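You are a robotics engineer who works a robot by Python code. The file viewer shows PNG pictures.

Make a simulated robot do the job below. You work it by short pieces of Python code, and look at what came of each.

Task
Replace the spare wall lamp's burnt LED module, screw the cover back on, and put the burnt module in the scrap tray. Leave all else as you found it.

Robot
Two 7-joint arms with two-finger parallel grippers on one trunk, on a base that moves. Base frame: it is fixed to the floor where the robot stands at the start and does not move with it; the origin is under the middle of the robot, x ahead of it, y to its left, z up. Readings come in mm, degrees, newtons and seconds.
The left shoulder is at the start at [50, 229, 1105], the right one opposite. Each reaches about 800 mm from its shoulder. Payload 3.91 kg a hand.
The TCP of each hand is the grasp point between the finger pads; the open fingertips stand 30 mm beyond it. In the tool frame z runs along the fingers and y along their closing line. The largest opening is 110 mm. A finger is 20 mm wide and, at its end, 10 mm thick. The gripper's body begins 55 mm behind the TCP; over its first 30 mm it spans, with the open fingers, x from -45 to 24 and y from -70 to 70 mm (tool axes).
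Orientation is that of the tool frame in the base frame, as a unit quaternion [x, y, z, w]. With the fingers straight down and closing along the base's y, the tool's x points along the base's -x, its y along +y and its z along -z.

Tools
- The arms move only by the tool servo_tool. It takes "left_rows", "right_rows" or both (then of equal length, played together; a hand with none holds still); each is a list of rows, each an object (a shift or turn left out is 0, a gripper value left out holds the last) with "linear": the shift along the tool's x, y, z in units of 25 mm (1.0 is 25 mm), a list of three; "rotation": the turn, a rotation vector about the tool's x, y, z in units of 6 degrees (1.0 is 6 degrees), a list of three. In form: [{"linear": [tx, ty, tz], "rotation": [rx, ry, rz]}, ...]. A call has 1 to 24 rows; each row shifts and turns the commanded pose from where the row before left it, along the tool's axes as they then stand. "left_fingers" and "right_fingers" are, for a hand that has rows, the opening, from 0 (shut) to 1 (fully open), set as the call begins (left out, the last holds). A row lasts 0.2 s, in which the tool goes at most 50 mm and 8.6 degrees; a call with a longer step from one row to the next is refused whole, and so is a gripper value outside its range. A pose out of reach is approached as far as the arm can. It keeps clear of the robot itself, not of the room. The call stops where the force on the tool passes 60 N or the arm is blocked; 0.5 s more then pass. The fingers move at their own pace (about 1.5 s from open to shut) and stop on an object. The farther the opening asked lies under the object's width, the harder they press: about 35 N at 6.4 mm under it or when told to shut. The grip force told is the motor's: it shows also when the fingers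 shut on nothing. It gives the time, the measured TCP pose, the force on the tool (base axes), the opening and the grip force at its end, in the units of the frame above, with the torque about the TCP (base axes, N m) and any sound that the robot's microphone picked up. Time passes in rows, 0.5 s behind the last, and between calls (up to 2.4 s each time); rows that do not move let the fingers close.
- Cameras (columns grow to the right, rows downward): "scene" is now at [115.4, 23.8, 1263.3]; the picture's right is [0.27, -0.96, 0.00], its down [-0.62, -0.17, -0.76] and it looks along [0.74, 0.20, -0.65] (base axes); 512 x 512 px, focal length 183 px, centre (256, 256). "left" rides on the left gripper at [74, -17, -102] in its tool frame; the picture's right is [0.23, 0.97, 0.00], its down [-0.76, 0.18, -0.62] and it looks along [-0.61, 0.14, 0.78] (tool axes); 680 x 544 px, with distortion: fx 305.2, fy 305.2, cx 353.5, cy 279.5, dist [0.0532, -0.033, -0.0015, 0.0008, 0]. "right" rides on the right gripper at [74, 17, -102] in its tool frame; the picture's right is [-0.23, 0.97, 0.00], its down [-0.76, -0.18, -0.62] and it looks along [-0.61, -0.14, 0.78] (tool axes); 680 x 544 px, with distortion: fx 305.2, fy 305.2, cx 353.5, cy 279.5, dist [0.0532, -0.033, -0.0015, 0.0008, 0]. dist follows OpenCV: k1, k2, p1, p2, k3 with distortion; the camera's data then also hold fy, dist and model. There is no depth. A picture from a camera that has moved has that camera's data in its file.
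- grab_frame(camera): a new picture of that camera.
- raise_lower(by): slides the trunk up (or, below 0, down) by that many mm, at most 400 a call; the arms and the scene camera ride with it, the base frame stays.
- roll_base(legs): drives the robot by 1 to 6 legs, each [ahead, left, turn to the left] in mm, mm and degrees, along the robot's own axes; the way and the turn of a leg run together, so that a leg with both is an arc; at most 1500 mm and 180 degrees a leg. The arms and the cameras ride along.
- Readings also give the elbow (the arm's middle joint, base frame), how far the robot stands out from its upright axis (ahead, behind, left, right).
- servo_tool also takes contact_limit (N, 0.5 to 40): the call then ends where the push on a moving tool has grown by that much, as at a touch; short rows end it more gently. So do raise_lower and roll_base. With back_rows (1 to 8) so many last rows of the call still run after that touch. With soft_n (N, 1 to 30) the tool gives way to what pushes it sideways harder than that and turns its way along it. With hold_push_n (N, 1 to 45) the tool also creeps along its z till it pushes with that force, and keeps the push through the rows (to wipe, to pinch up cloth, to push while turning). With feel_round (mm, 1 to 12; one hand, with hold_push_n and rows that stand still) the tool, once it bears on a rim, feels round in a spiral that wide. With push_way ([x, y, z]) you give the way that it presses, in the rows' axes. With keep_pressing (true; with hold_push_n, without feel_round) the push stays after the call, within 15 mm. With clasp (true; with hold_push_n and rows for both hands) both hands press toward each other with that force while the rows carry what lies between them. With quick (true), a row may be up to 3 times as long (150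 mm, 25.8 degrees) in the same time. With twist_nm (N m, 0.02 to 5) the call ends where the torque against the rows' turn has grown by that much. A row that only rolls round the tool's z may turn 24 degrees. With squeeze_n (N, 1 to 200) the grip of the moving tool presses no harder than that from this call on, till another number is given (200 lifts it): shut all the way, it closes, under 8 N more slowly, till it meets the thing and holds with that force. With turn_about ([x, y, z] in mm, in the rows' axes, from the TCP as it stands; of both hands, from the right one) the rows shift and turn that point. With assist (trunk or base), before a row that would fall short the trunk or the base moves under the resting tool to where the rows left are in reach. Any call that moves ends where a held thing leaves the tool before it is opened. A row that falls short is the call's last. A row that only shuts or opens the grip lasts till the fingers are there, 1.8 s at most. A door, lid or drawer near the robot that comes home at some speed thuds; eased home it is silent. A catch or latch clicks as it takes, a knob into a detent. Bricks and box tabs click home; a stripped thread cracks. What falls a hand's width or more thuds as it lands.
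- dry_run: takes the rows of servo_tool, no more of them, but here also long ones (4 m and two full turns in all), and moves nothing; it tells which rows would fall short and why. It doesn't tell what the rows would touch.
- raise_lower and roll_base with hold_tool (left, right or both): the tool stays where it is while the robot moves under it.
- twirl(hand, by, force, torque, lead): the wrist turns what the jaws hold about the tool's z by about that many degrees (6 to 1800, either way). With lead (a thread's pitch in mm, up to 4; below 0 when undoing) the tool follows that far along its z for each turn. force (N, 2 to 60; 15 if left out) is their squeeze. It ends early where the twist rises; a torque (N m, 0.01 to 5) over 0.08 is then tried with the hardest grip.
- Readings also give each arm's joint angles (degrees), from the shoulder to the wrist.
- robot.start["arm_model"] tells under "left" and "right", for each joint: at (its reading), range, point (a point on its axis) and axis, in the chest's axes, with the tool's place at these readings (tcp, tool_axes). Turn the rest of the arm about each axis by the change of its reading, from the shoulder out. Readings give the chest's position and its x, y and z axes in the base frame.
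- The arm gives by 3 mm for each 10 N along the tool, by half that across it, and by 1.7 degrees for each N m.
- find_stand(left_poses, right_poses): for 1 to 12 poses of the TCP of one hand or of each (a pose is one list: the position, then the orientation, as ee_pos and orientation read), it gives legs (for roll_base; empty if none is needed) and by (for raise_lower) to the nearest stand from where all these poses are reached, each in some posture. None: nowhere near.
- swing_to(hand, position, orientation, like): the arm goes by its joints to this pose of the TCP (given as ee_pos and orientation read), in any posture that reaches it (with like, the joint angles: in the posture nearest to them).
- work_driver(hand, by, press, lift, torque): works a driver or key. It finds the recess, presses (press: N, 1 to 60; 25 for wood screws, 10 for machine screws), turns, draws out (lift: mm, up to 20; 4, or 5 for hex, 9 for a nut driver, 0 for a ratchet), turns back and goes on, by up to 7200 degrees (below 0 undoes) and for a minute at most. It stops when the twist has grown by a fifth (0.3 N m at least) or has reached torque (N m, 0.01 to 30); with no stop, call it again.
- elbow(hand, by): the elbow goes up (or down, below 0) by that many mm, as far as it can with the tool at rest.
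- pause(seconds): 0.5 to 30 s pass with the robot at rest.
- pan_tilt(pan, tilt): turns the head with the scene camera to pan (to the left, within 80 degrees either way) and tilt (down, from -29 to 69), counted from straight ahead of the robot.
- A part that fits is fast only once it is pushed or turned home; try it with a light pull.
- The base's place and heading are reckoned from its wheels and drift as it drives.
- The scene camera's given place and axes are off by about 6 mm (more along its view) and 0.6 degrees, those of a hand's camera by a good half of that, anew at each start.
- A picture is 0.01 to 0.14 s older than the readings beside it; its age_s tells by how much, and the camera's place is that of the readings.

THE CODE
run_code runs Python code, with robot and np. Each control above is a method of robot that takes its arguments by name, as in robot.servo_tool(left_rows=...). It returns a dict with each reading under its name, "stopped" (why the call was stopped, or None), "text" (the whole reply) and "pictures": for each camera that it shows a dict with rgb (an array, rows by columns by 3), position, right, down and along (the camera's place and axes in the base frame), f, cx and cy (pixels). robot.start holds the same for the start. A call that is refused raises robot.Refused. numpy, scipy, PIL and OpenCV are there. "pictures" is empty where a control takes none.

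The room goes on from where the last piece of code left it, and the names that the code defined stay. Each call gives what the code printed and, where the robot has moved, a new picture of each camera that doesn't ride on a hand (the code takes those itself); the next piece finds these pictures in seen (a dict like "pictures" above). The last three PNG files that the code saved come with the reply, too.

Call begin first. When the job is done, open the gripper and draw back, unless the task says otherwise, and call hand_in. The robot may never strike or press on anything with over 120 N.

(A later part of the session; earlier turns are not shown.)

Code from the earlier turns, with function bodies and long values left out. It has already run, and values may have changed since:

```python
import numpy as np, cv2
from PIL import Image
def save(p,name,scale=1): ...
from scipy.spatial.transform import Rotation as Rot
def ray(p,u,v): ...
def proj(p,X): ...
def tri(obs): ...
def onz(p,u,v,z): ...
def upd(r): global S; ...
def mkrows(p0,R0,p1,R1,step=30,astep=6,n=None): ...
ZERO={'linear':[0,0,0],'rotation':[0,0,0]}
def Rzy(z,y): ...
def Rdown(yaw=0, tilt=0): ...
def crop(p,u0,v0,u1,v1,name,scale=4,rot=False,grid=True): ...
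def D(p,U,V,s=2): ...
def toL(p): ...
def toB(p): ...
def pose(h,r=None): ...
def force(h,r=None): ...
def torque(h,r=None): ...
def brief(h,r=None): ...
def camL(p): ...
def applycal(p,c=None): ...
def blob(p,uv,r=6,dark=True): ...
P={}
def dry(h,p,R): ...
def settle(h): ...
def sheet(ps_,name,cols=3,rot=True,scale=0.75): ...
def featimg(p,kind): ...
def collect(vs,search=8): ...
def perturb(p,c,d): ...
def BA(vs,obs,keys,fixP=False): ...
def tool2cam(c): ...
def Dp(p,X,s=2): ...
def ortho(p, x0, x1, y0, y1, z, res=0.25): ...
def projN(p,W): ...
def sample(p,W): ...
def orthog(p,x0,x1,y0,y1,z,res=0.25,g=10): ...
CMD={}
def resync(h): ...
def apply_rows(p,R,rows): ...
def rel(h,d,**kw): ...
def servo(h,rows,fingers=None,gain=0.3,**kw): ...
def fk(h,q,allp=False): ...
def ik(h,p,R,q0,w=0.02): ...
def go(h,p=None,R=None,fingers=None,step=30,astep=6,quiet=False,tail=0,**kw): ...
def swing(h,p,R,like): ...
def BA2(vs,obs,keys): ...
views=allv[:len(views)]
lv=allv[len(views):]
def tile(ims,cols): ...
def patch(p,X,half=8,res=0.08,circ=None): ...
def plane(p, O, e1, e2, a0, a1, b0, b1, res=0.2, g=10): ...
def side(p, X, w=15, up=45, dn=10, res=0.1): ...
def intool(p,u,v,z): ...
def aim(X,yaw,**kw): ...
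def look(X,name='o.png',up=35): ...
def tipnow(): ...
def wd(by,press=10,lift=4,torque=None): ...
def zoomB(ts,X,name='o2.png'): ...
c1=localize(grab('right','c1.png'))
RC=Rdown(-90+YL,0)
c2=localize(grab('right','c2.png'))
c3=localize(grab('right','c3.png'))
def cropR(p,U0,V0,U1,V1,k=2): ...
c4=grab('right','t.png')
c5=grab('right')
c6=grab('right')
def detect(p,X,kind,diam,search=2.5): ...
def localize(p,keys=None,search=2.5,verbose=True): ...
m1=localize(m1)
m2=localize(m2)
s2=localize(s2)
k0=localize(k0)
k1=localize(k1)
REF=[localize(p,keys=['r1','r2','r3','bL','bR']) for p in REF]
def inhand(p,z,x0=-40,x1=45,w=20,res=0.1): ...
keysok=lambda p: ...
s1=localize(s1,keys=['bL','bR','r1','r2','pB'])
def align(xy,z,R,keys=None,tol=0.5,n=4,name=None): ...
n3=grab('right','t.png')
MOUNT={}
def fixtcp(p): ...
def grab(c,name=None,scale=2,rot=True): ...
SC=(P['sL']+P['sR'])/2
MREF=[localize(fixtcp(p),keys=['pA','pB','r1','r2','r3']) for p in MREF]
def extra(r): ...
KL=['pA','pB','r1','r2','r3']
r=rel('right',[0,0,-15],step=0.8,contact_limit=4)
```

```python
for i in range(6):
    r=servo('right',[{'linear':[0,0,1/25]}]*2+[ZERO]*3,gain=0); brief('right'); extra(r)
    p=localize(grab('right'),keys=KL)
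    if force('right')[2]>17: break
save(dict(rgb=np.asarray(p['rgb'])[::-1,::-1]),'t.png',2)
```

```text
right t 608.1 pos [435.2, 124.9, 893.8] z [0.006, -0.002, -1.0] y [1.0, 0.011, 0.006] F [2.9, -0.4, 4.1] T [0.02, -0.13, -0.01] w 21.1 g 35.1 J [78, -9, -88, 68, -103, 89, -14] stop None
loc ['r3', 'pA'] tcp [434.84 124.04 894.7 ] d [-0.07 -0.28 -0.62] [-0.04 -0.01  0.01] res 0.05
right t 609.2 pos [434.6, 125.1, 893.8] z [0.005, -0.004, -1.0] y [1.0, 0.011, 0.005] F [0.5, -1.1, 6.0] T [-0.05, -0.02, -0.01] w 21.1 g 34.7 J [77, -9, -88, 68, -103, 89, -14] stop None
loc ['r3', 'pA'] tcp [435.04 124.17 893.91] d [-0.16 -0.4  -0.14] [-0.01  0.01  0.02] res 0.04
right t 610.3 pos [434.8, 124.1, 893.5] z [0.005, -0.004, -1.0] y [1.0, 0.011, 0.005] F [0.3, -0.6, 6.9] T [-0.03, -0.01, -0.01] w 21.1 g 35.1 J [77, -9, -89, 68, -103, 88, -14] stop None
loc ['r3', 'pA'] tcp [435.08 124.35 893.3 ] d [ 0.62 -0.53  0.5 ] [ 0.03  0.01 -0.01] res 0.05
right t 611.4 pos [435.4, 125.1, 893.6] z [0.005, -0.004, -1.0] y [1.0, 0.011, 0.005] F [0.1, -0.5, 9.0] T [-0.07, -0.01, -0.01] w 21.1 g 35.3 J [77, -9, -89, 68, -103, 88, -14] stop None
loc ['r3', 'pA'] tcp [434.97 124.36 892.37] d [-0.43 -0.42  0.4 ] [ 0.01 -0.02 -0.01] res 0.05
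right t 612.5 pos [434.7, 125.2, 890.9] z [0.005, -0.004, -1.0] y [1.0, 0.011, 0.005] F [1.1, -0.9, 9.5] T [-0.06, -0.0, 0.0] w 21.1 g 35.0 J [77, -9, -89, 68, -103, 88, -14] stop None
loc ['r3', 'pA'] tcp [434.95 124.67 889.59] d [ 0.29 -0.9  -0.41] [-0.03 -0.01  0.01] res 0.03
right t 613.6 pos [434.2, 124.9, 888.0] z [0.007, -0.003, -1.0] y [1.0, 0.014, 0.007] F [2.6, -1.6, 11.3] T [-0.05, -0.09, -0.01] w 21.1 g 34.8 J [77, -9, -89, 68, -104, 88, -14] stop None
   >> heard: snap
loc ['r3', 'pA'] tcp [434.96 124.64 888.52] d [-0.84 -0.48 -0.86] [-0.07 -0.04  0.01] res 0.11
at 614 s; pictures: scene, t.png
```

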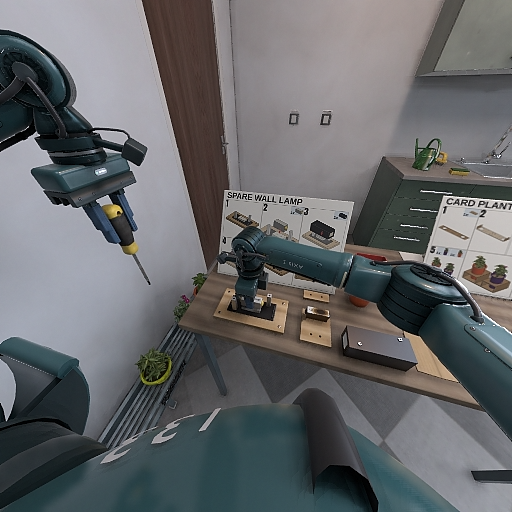

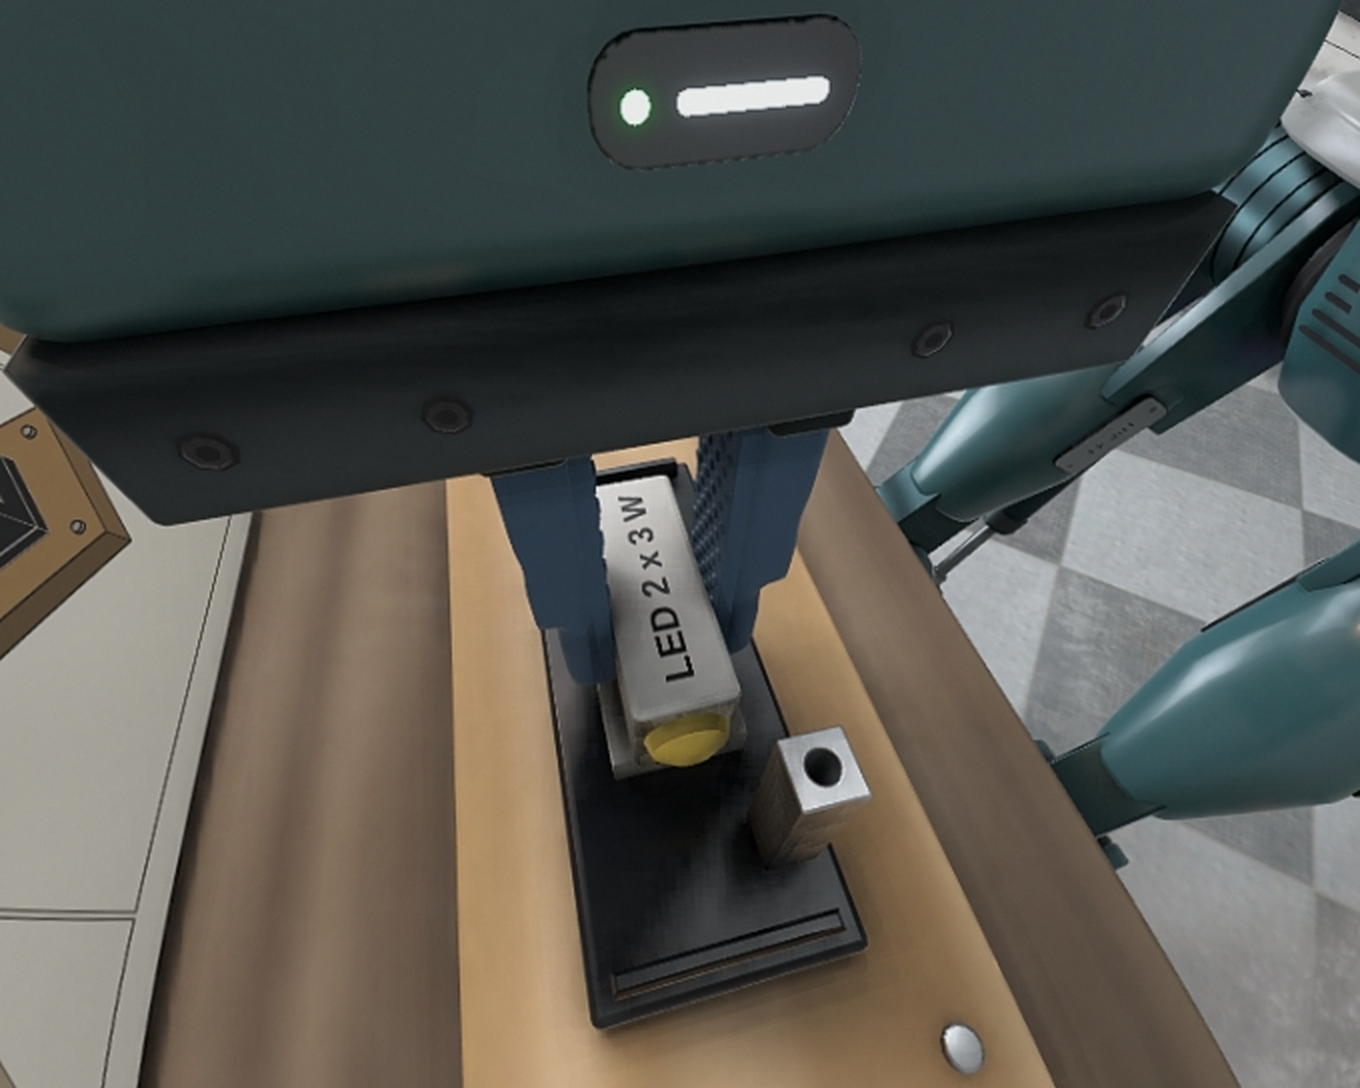

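```python
for i in range(3):
    r=servo('right',[{'linear':[0,0,1/25]}]*2+[ZERO]*3,gain=0); brief('right'); extra(r)
    p=localize(grab('right'),keys=KL)
    if force('right')[2]>18: break
for i in range(10):
    f=force('right')[2]
    if f<-2.5: break
    d=2.0 if f>4 else 0.8
    r=servo('right',[{'linear':[0,0,-d/25]}]+[ZERO]*3,gain=0); brief('right'); extra(r)
p=localize(grab('right'),keys=KL)
```

```text
right t 614.7 pos [434.3, 124.8, 887.9] z [0.004, 0.002, -1.0] y [1.0, 0.011, 0.004] F [-0.3, -2.2, 12.3] T [0.01, -0.01, 0.01] w 21.1 g 34.7 J [77, -9, -89, 68, -103, 88, -14] stop None
loc ['r3', 'pA'] tcp [434.83 124.5  887.91] d [-0.23  0.18  0.93] [0.05 0.03 0.01] res 0.07
right t 615.8 pos [434.4, 124.6, 887.8] z [0.003, 0.003, -1.0] y [1.0, 0.012, 0.003] F [0.5, -2.1, 19.0] T [0.06, 0.05, -0.02] w 21.1 g 35.5 J [77, -9, -89, 68, -103, 88, -14] stop None
loc ['r3', 'pA'] tcp [434.98 124.35 887.99] d [-0.36 -0.93 -1.08] [-0.06  0.01  0.05] res 0.12
right t 616.7 pos [434.4, 124.6, 887.8] z [0.003, 0.003, -1.0] y [1.0, 0.012, 0.003] F [-0.3, -0.5, 14.4] T [0.15, 0.06, -0.01] w 21.1 g 35.0 J [77, -9, -89, 68, -103, 88, -14] stop None
right t 617.6 pos [434.3, 124.6, 887.8] z [0.003, 0.003, -1.0] y [1.0, 0.012, 0.003] F [2.6, 1.1, 11.0] T [0.1, 0.02, -0.05] w 21.1 g 34.8 J [77, -9, -89, 68, -103, 88, -14] stop None
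right t 618.5 pos [434.4, 124.6, 887.8] z [0.003, 0.003, -1.0] y [1.0, 0.012, 0.003] F [2.3, 1.1, 6.4] T [0.12, -0.02, -0.02] w 21.1 g 35.3 J [77, -9, -89, 68, -103, 88, -14] stop None
right t 619.4 pos [434.4, 124.6, 887.8] z [0.003, 0.003, -1.0] y [1.0, 0.012, 0.003] F [2.9, 1.6, 2.7] T [0.2, -0.01, -0.04] w 21.1 g 34.9 J [77, -8, -89, 68, -103, 88, -14] stop None
right t 620.3 pos [434.4, 124.6, 887.8] z [0.003, 0.003, -1.0] y [1.0, 0.012, 0.003] F [3.2, 2.2, 0.1] T [0.21, -0.05, 0.0] w 21.1 g 35.3 J [77, -8, -89, 68, -103, 88, -14] stop None
right t 621.2 pos [434.5, 124.6, 887.8] z [-0.0, 0.003, -1.0] y [1.0, 0.012, -0.0] F [1.0, 1.3, -2.7] T [0.21, -0.03, -0.02] w 21.1 g 35.3 J [77, -9, -89, 68, -103, 88, -14] stop None
loc ['r3', 'pA'] tcp [435.08 124.35 888.06] d [-0.35 -0.96 -1.06] [-0.06  0.01  0.04] res 0.11
at 621 s; pictures: scene
```

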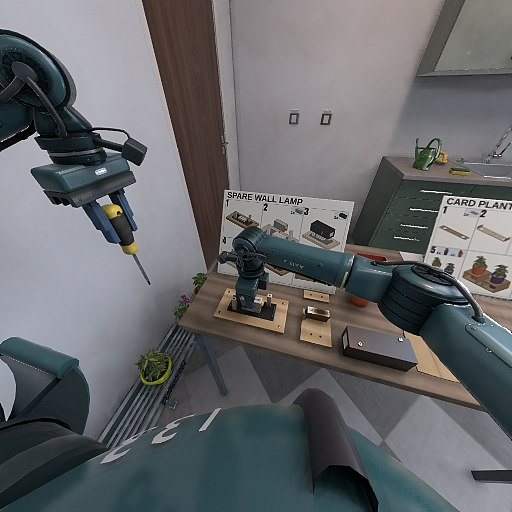

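```python
servo('right',[{'linear':[0,0,1/25]}]+[ZERO]*2,gain=0)
servo('right',[ZERO]*4,fingers=0.38); resync('right'); brief('right')
rel('right',[0,0,75],step=10)
go('right',[410,110,960],Rdown(0,0),fingers=1.0,tail=2)
m3=localize(grab('right','t.png'))
f=lambda p: plane(p,[423.9,122.4,850.7],[0.0123,-1,0],[0,0,-1],-45,45,-40,15,0.1,g=5)
Image.fromarray(np.vstack([f(localize(m2)),f(m3)])).save('o.png')
```

```text
right t 623.3 pos [434.7, 123.9, 888.1] z [0.003, 0.003, -1.0] y [1.0, 0.012, 0.003] F [0.7, -0.3, 0.2] T [0.03, -0.03, 0.0] w 42.2 g 0.0 J [77, -8, -89, 68, -103, 88, -14] stop None
right t 625.3 pos [433.8, 124.7, 963.2] z [0.003, 0.003, -1.0] y [1.0, 0.012, 0.003] F [0.2, -0.8, -0.6] T [-0.06, -0.01, 0.0] w 42.2 g 0.1 J [84, -8, -84, 71, -98, 94, -12] stop None
right t 628.8 pos [411.1, 109.7, 959.2] z [-0.004, 0.002, -1.0] y [-0.006, 1.0, 0.002] F [0.0, 0.3, -0.3] T [-0.0, 0.01, 0.0] w 109.6 g 0.1 J [86, -4, -87, 79, -95, 92, -97] stop None
loc ['r1', 'r2', 'r3', 'pA', 'pB'] tcp [410.83 110.15 960.12] d [ 0.87 -0.44 -0.17] [ 0.03 -0.06 -0.05] res 0.24
loc ['hL', 'hR', 'r1', 'r2', 'r3', 'pA', 'pB'] tcp [410.48 109.28 959.07] d [ 0.19 -0.32  0.07] [ 0.01 -0.02  0.01] res 0.32
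at 629 s; pictures: scene, t.png, o.png
```

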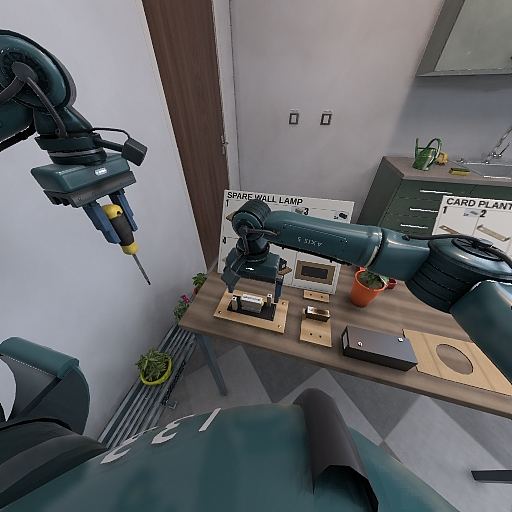

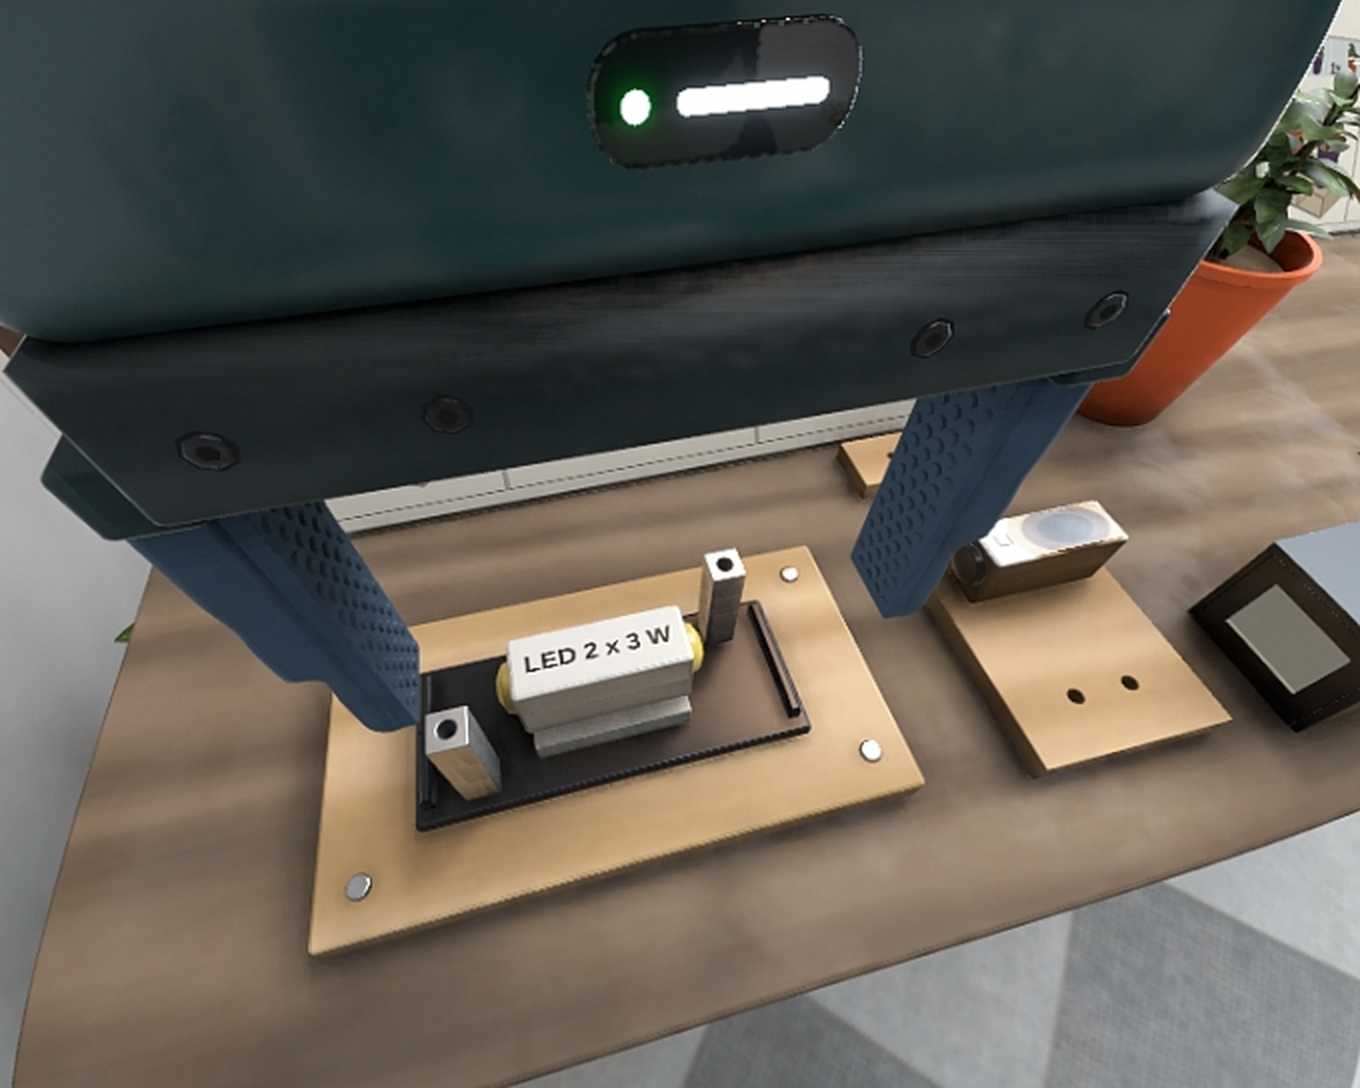

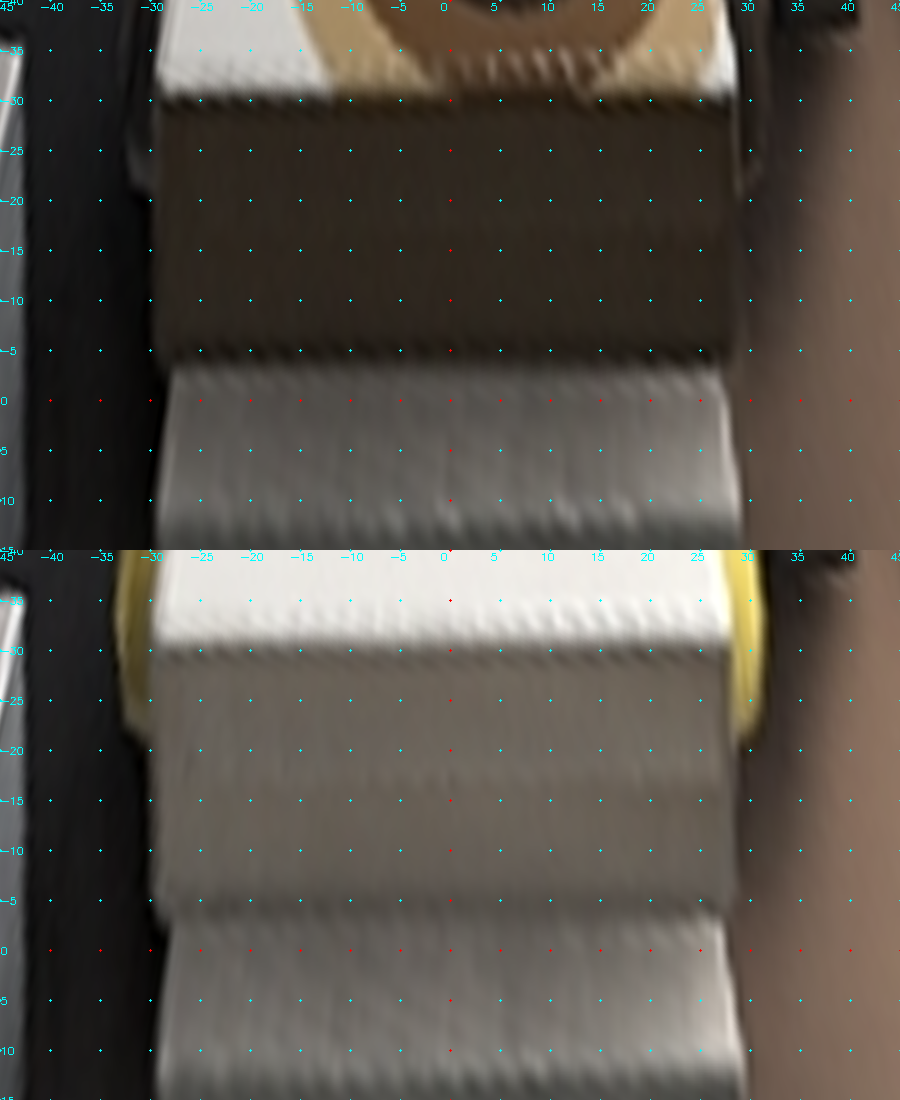

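```python
q=applycal(dict(c3)); fixtcp(q); print('limit',[intool(dict(q,tcp_true=q['tcp']),*D(q,560,462)[1:],z) for z in(-4,10,14)])
go('right',[398,-100,980],RC)
go('right',[398,-210.5,940],RC,fingers=0.7,tail=2)
e0=grab('right','t.png')
Image.fromarray(orthog(e0,350,450,-300,-120,872.3,0.15)).save('o.png')
```

```text
limit [array([-28.66,  14.89,  -4.  ]), array([-42.81,  14.66,  10.  ]), array([-46.86,  14.59,  14.  ])]
right t 632.3 pos [398.2, -99.2, 982.5] z [-0.004, -0.005, -1.0] y [1.0, 0.011, -0.004] F [0.3, -0.5, 0.3] T [0.01, 0.0, -0.01] w 109.6 g 0.1 J [84, 34, -81, 113, -92, 98, -12] stop None
right t 633.7 pos [397.6, -211.6, 939.4] z [-0.004, -0.005, -1.0] y [1.0, 0.011, -0.004] F [-0.1, 0.2, 0.4] T [0.05, 0.02, -0.03] w 77.2 g 0.1 J [78, 54, -82, 118, -97, 92, -28] stop None
at 634 s; pictures: scene, t.png, o.png
```

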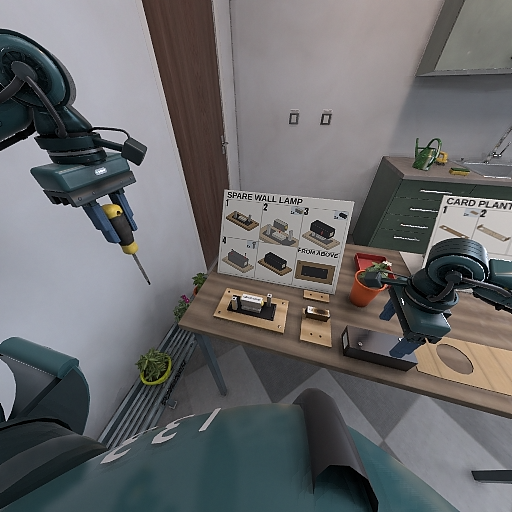

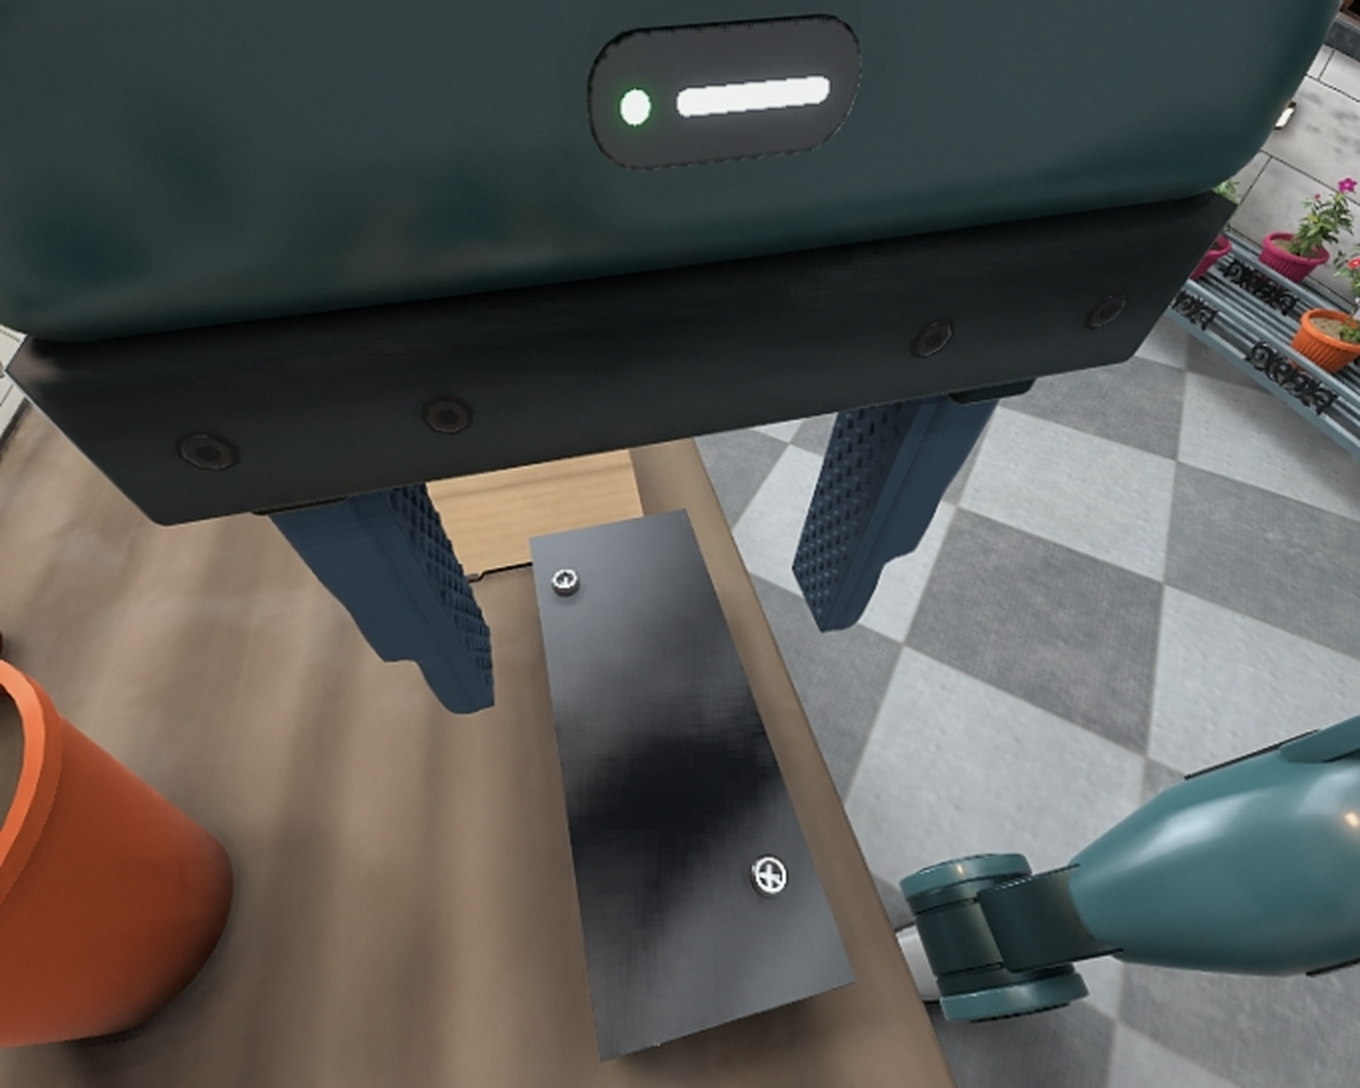

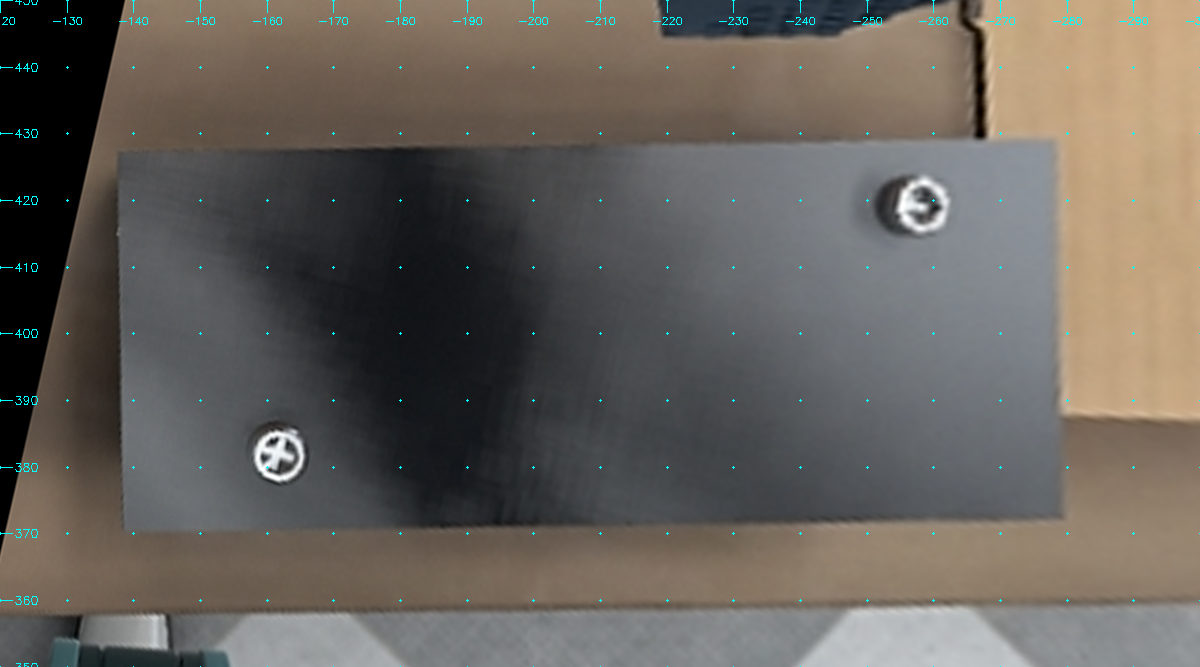

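```python
go('right',[399.5,-210,905],RC,step=10,tail=1)
go('right',[399.5,-210,881],RC,step=4,contact_limit=5,tail=2)
servo('right',[ZERO]*7,fingers=0.0,squeeze_n=30); brief('right')
e1_=grab('right'); ZP=pose('right')[0][2]
rel('right',[0,0,10],step=2,tail=1); rel('right',[0,0,90],step=12,tail=2)
e2=grab('right','t.png')
zt=ZP-871.6; print(zt)
Image.fromarray(np.vstack([inhand(REF[-1],-3.0,-50,85,35,0.12),inhand(e2,zt,-50,85,35,0.12)])).save('o.png')
```

```text
right t 634.9 pos [398.1, -208.9, 906.4] z [-0.004, -0.005, -1.0] y [1.0, 0.011, -0.004] F [0.4, -0.9, -0.3] T [0.02, -0.01, 0.01] w 77.2 g 0.1 J [74, 53, -84, 116, -101, 89, -28] stop None
right t 636.9 pos [401.2, -209.6, 883.1] z [0.0, 0.0, -1.0] y [1.0, 0.008, 0.0] F [0.3, 0.4, 0.6] T [-0.01, 0.01, -0.01] w 77.2 g 0.0 J [72, 53, -85, 115, -104, 86, -28] stop None
right t 639.1 pos [401.2, -209.7, 883.2] z [0.0, 0.0, -1.0] y [1.0, 0.008, 0.0] F [0.7, -0.2, -0.5] T [0.03, 0.08, 0.01] w 57.9 g 27.2 J [72, 53, -85, 115, -104, 86, -28] stop None
right t 640.5 pos [399.9, -210.3, 892.0] z [0.0, 0.0, -1.0] y [1.0, 0.008, 0.0] F [-0.2, 0.1, -1.5] T [0.01, 0.01, 0.01] w 57.9 g 27.8 J [72, 53, -84, 116, -103, 87, -28] stop None
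right t 642.6 pos [400.7, -209.4, 981.3] z [0.0, 0.0, -1.0] y [1.0, 0.008, 0.0] F [0.1, -0.7, -2.1] T [0.01, 0.02, -0.01] w 57.9 g 27.6 J [81, 54, -77, 118, -92, 97, -27] stop None
11.600000000000023
at 643 s; pictures: scene, t.png, o.png
```

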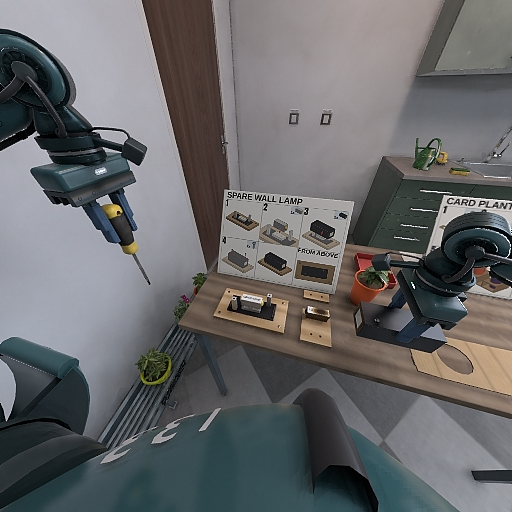

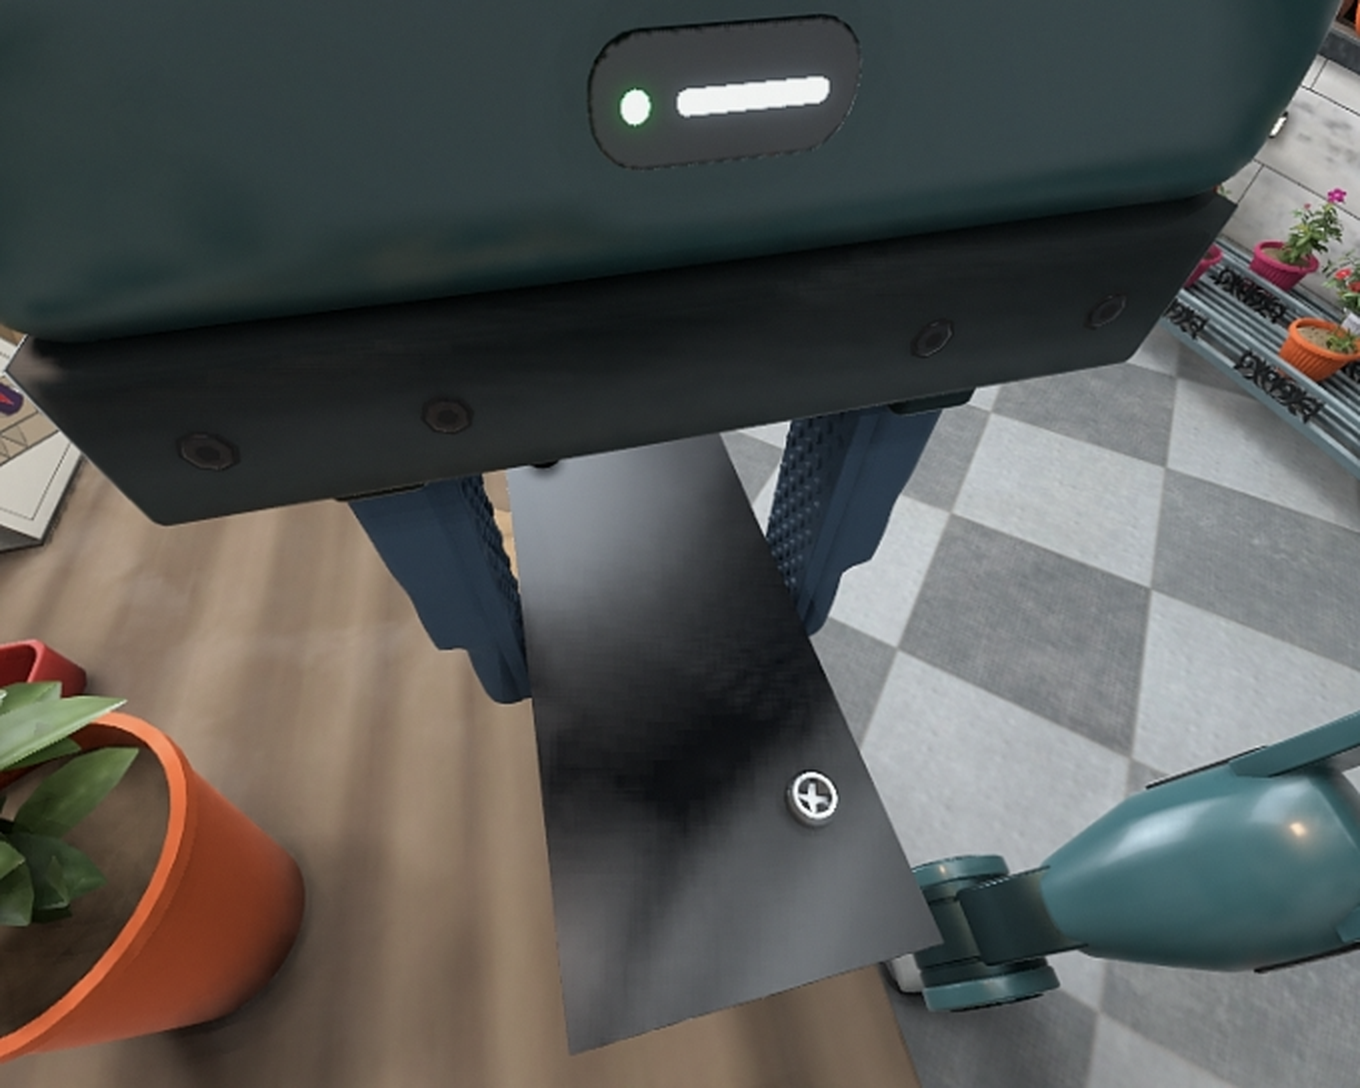

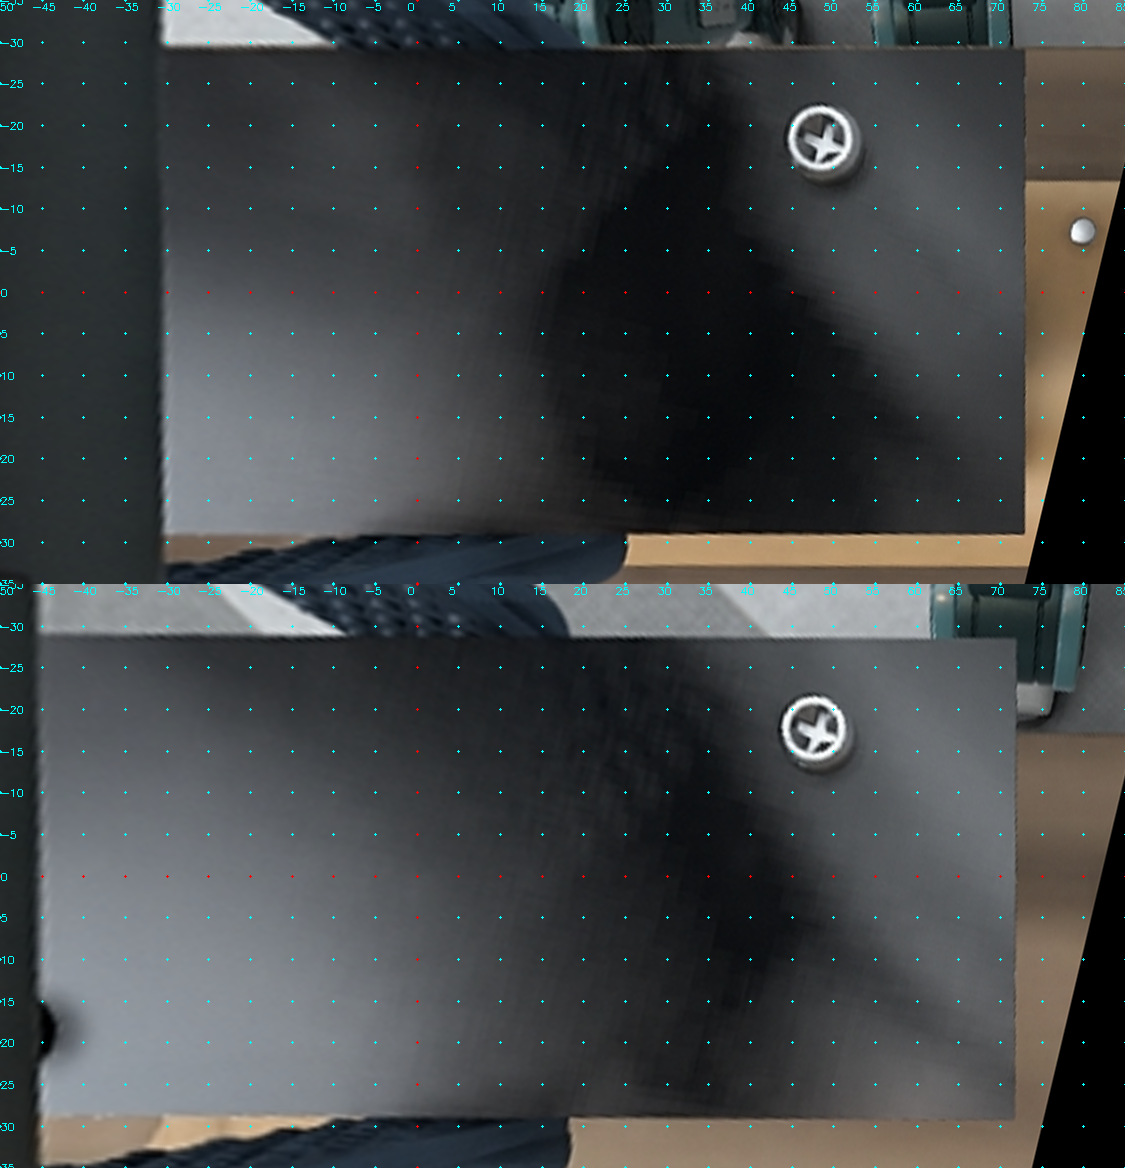

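```python
CT=np.array([434.35,122.25])
KR=['r1','r2','r3']
go('right',[CT[0],CT[1],982],RC,step=20,tail=1)
p=align(CT,965,RC,keys=KR,tol=0.9,n=3)
r=go('right',[CMD['right'][0][0],CMD['right'][0][1],925],RC,step=2.5,contact_limit=4,tail=1)
if not r['stopped']:
    p=align(CT,921,RC,keys=KR,tol=0.45,n=6,name='t.png')
    print(np.degrees((p['tcp_true'][1]*RC.inv()).as_rotvec()))
```

```text
right t 646.6 pos [432.1, 123.0, 982.3] z [0.006, 0.001, -1.0] y [1.0, 0.019, 0.006] F [0.9, 0.6, -3.6] T [0.02, 0.0, 0.0] w 57.9 g 27.8 J [86, -8, -83, 72, -97, 96, -12] stop None
loc ['r3'] tcp [432.68 121.97 964.74] d [-0.04  1.06  0.08] [ 0.03  0.   -0.01] res 0.03
loc ['r3'] tcp [434.75 122.32 963.46] d [ 0.07 -0.06 -0.02] [-0. -0. -0.] res 0.0
err [-0.4  -0.07]
right t 652.5 pos [434.8, 123.6, 924.1] z [0.0, -0.003, -1.0] y [1.0, 0.014, 0.0] F [0.6, 0.6, -2.6] T [0.03, -0.01, -0.02] w 57.9 g 27.1 J [80, -8, -87, 70, -100, 91, -13] stop None
loc ['r3'] tcp [434.63 122.13 919.87] d [-0.44 -0.75  0.06] [-0.01  0.01  0.02] res 0.03
err [-0.28  0.12]
[-0.11 -0.    0.08]
at 653 s; pictures: scene, t.png
```

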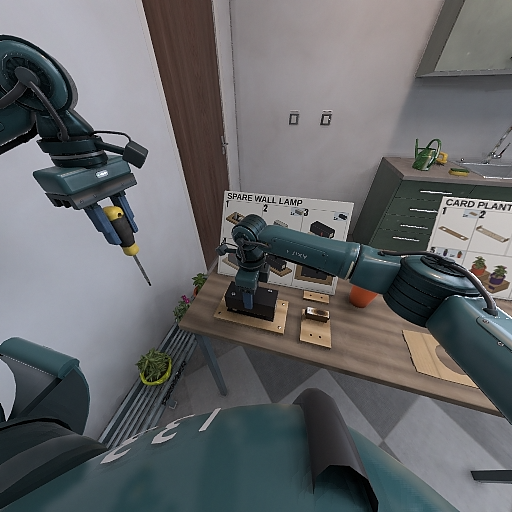

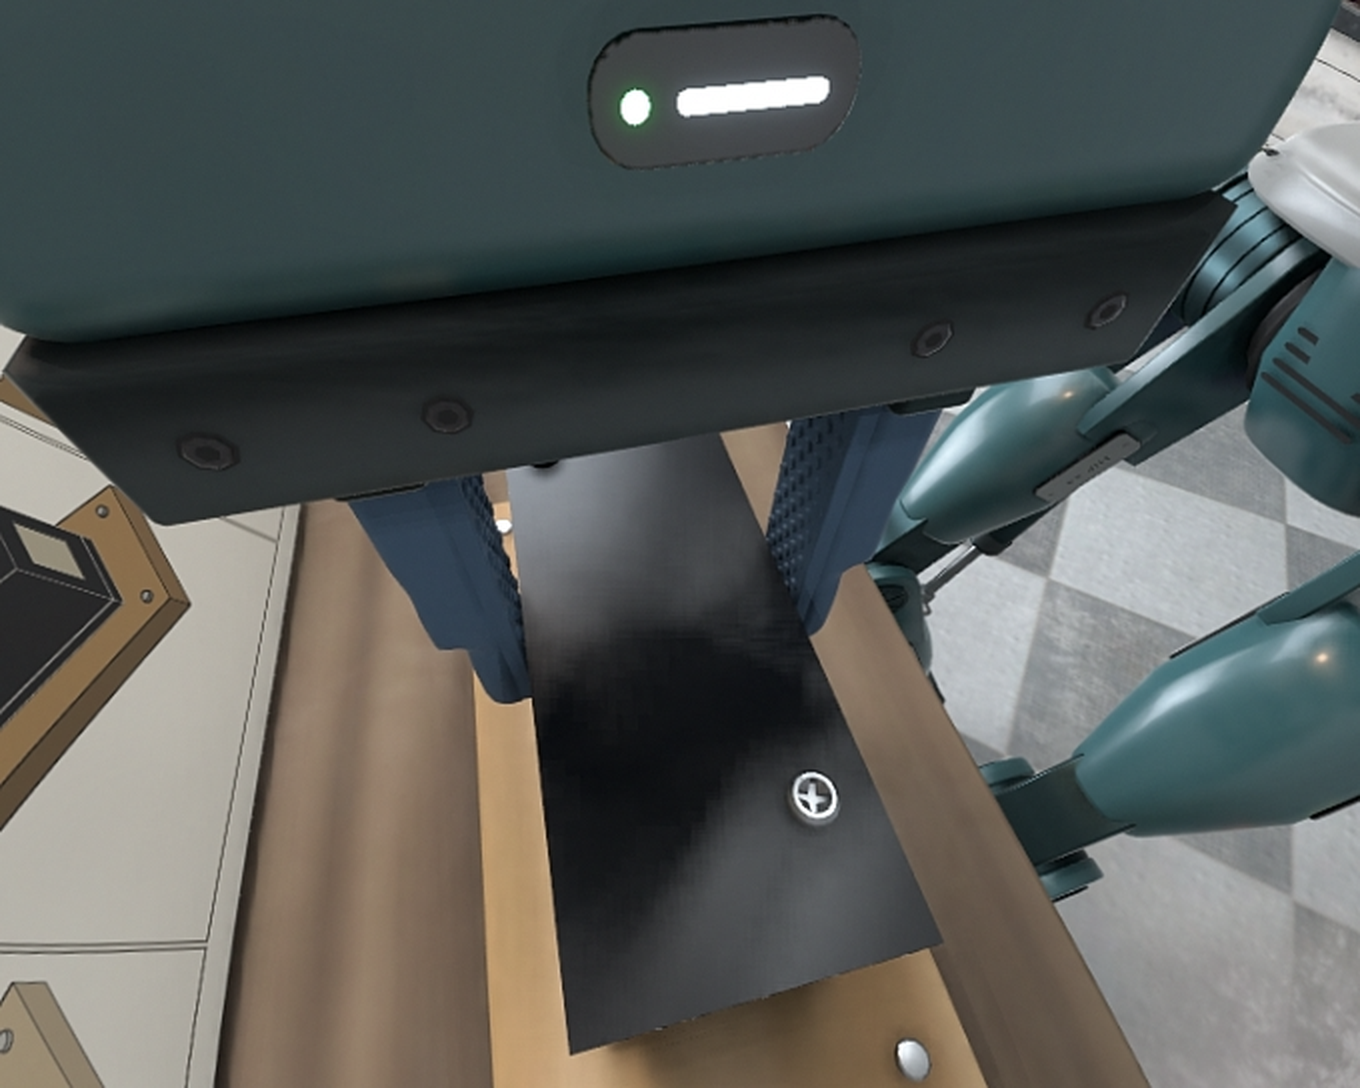

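```python
DS=[p]
def down(dz,dxy=(0,0),**kw):
    rows=mkrows(*CMD['right'],CMD['right'][0]+[dxy[0],dxy[1],-dz],CMD['right'][1],step=0.8)+[ZERO]*2
    r=servo('right',rows,gain=0,**kw); brief('right'); extra(r); return r
for i in range(4):
    e=CT-p['tcp_true'][0][:2]
    r=down(3,e*0.4,contact_limit=4)
    p=localize(grab('right'),keys=KR); DS.append(p)
    if r['stopped']: break
def scr(p): return np.vstack([cropR(p,760,750,860,850,1.5),cropR(p,500,440,600,500,1.5)])
Image.fromarray(np.hstack([scr(p) for p in DS])).save('o.png')
```

```text
right t 654.6 pos [433.4, 122.7, 917.2] z [0.002, -0.001, -1.0] y [1.0, 0.014, 0.002] F [-0.3, 0.5, -2.9] T [0.02, -0.02, 0.0] w 57.9 g 27.0 J [80, -8, -88, 70, -101, 90, -13] stop None
loc ['r3'] tcp [434.34 122.05 916.48] d [-1.01 -0.36  0.22] [-0.    0.02  0.02] res 0.03
right t 656.0 pos [434.3, 123.0, 914.3] z [0.002, -0.001, -1.0] y [1.0, 0.014, 0.002] F [-0.0, 0.2, -3.0] T [0.01, -0.05, -0.01] w 57.9 g 27.3 J [79, -8, -88, 70, -101, 90, -13] stop None
loc ['r3'] tcp [435.1  122.1  915.85] d [-0.22  0.07  0.07] [0.   0.01 0.  ] res 0.01
right t 657.4 pos [434.1, 123.3, 912.3] z [0.002, -0.001, -1.0] y [1.0, 0.014, 0.002] F [0.2, 1.0, -1.9] T [0.02, -0.01, 0.03] w 57.9 g 27.4 J [79, -8, -88, 70, -101, 90, -13] stop None
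loc ['r3'] tcp [433.84 122.36 911.42] d [-1.24 -0.69  0.24] [-0.01  0.02  0.03] res 0.03
right t 658.8 pos [432.8, 121.4, 908.6] z [0.0, 0.0, -1.0] y [1.0, 0.014, 0.0] F [0.3, -0.1, -2.1] T [0.09, -0.01, 0.03] w 57.9 g 27.0 J [79, -8, -88, 70, -101, 89, -13] stop None
loc ['r3'] tcp [434.   121.43 908.56] d [-0.83 -0.01  0.23] [0.01 0.02 0.02] res 0.03
at 659 s; pictures: scene, o.png
```

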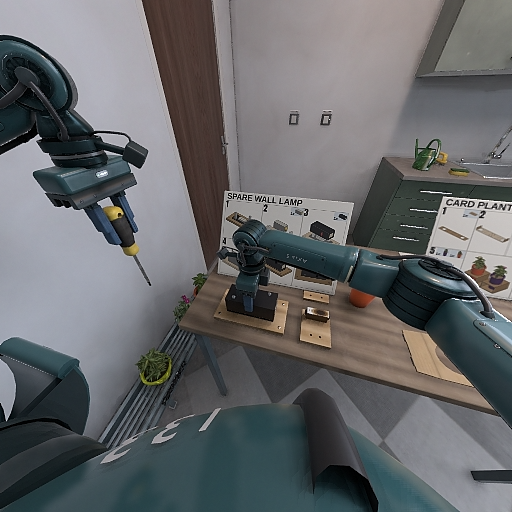

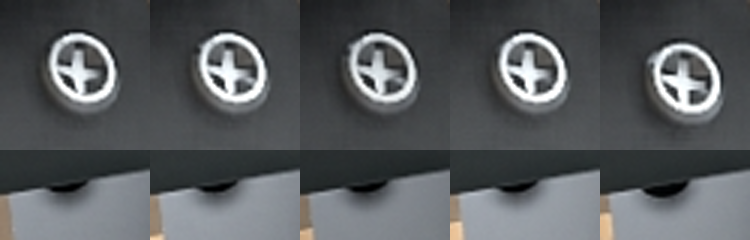

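```python
r=down(2,(0.7,0.6),contact_limit=4); p=localize(grab('right'),keys=KR); DS.append(p)
if not r['stopped']:
    r=down(8,contact_limit=5); p=localize(grab('right'),keys=KR); DS.append(p)
Image.fromarray(np.hstack([scr(p) for p in DS[-4:]])).save('o.png')
save(dict(rgb=np.asarray(p['rgb'])[::-1,::-1]),'t.png',2)
```

```text
right t 659.8 pos [434.2, 122.6, 908.1] z [-0.001, -0.002, -1.0] y [1.0, 0.014, -0.001] F [-0.8, 0.4, -2.5] T [0.07, 0.0, 0.03] w 57.9 g 27.7 J [79, -8, -88, 69, -102, 89, -13] stop stopped in row 2 (right hand): the force on the tool changed by as much as was asked; the commanded pose now lies on the row's line, as far along as the tool got
   >> stopped in row 2 (right hand): the force on the tool changed by as much as was asked; the commanded pose now lies on the row's line, as far along as the tool got
loc ['r3'] tcp [434.03 121.78 906.56] d [-0.41 -0.28  0.1 ] [-0.    0.01  0.01] res 0.01
at 660 s; pictures: scene, o.png, t.png
```

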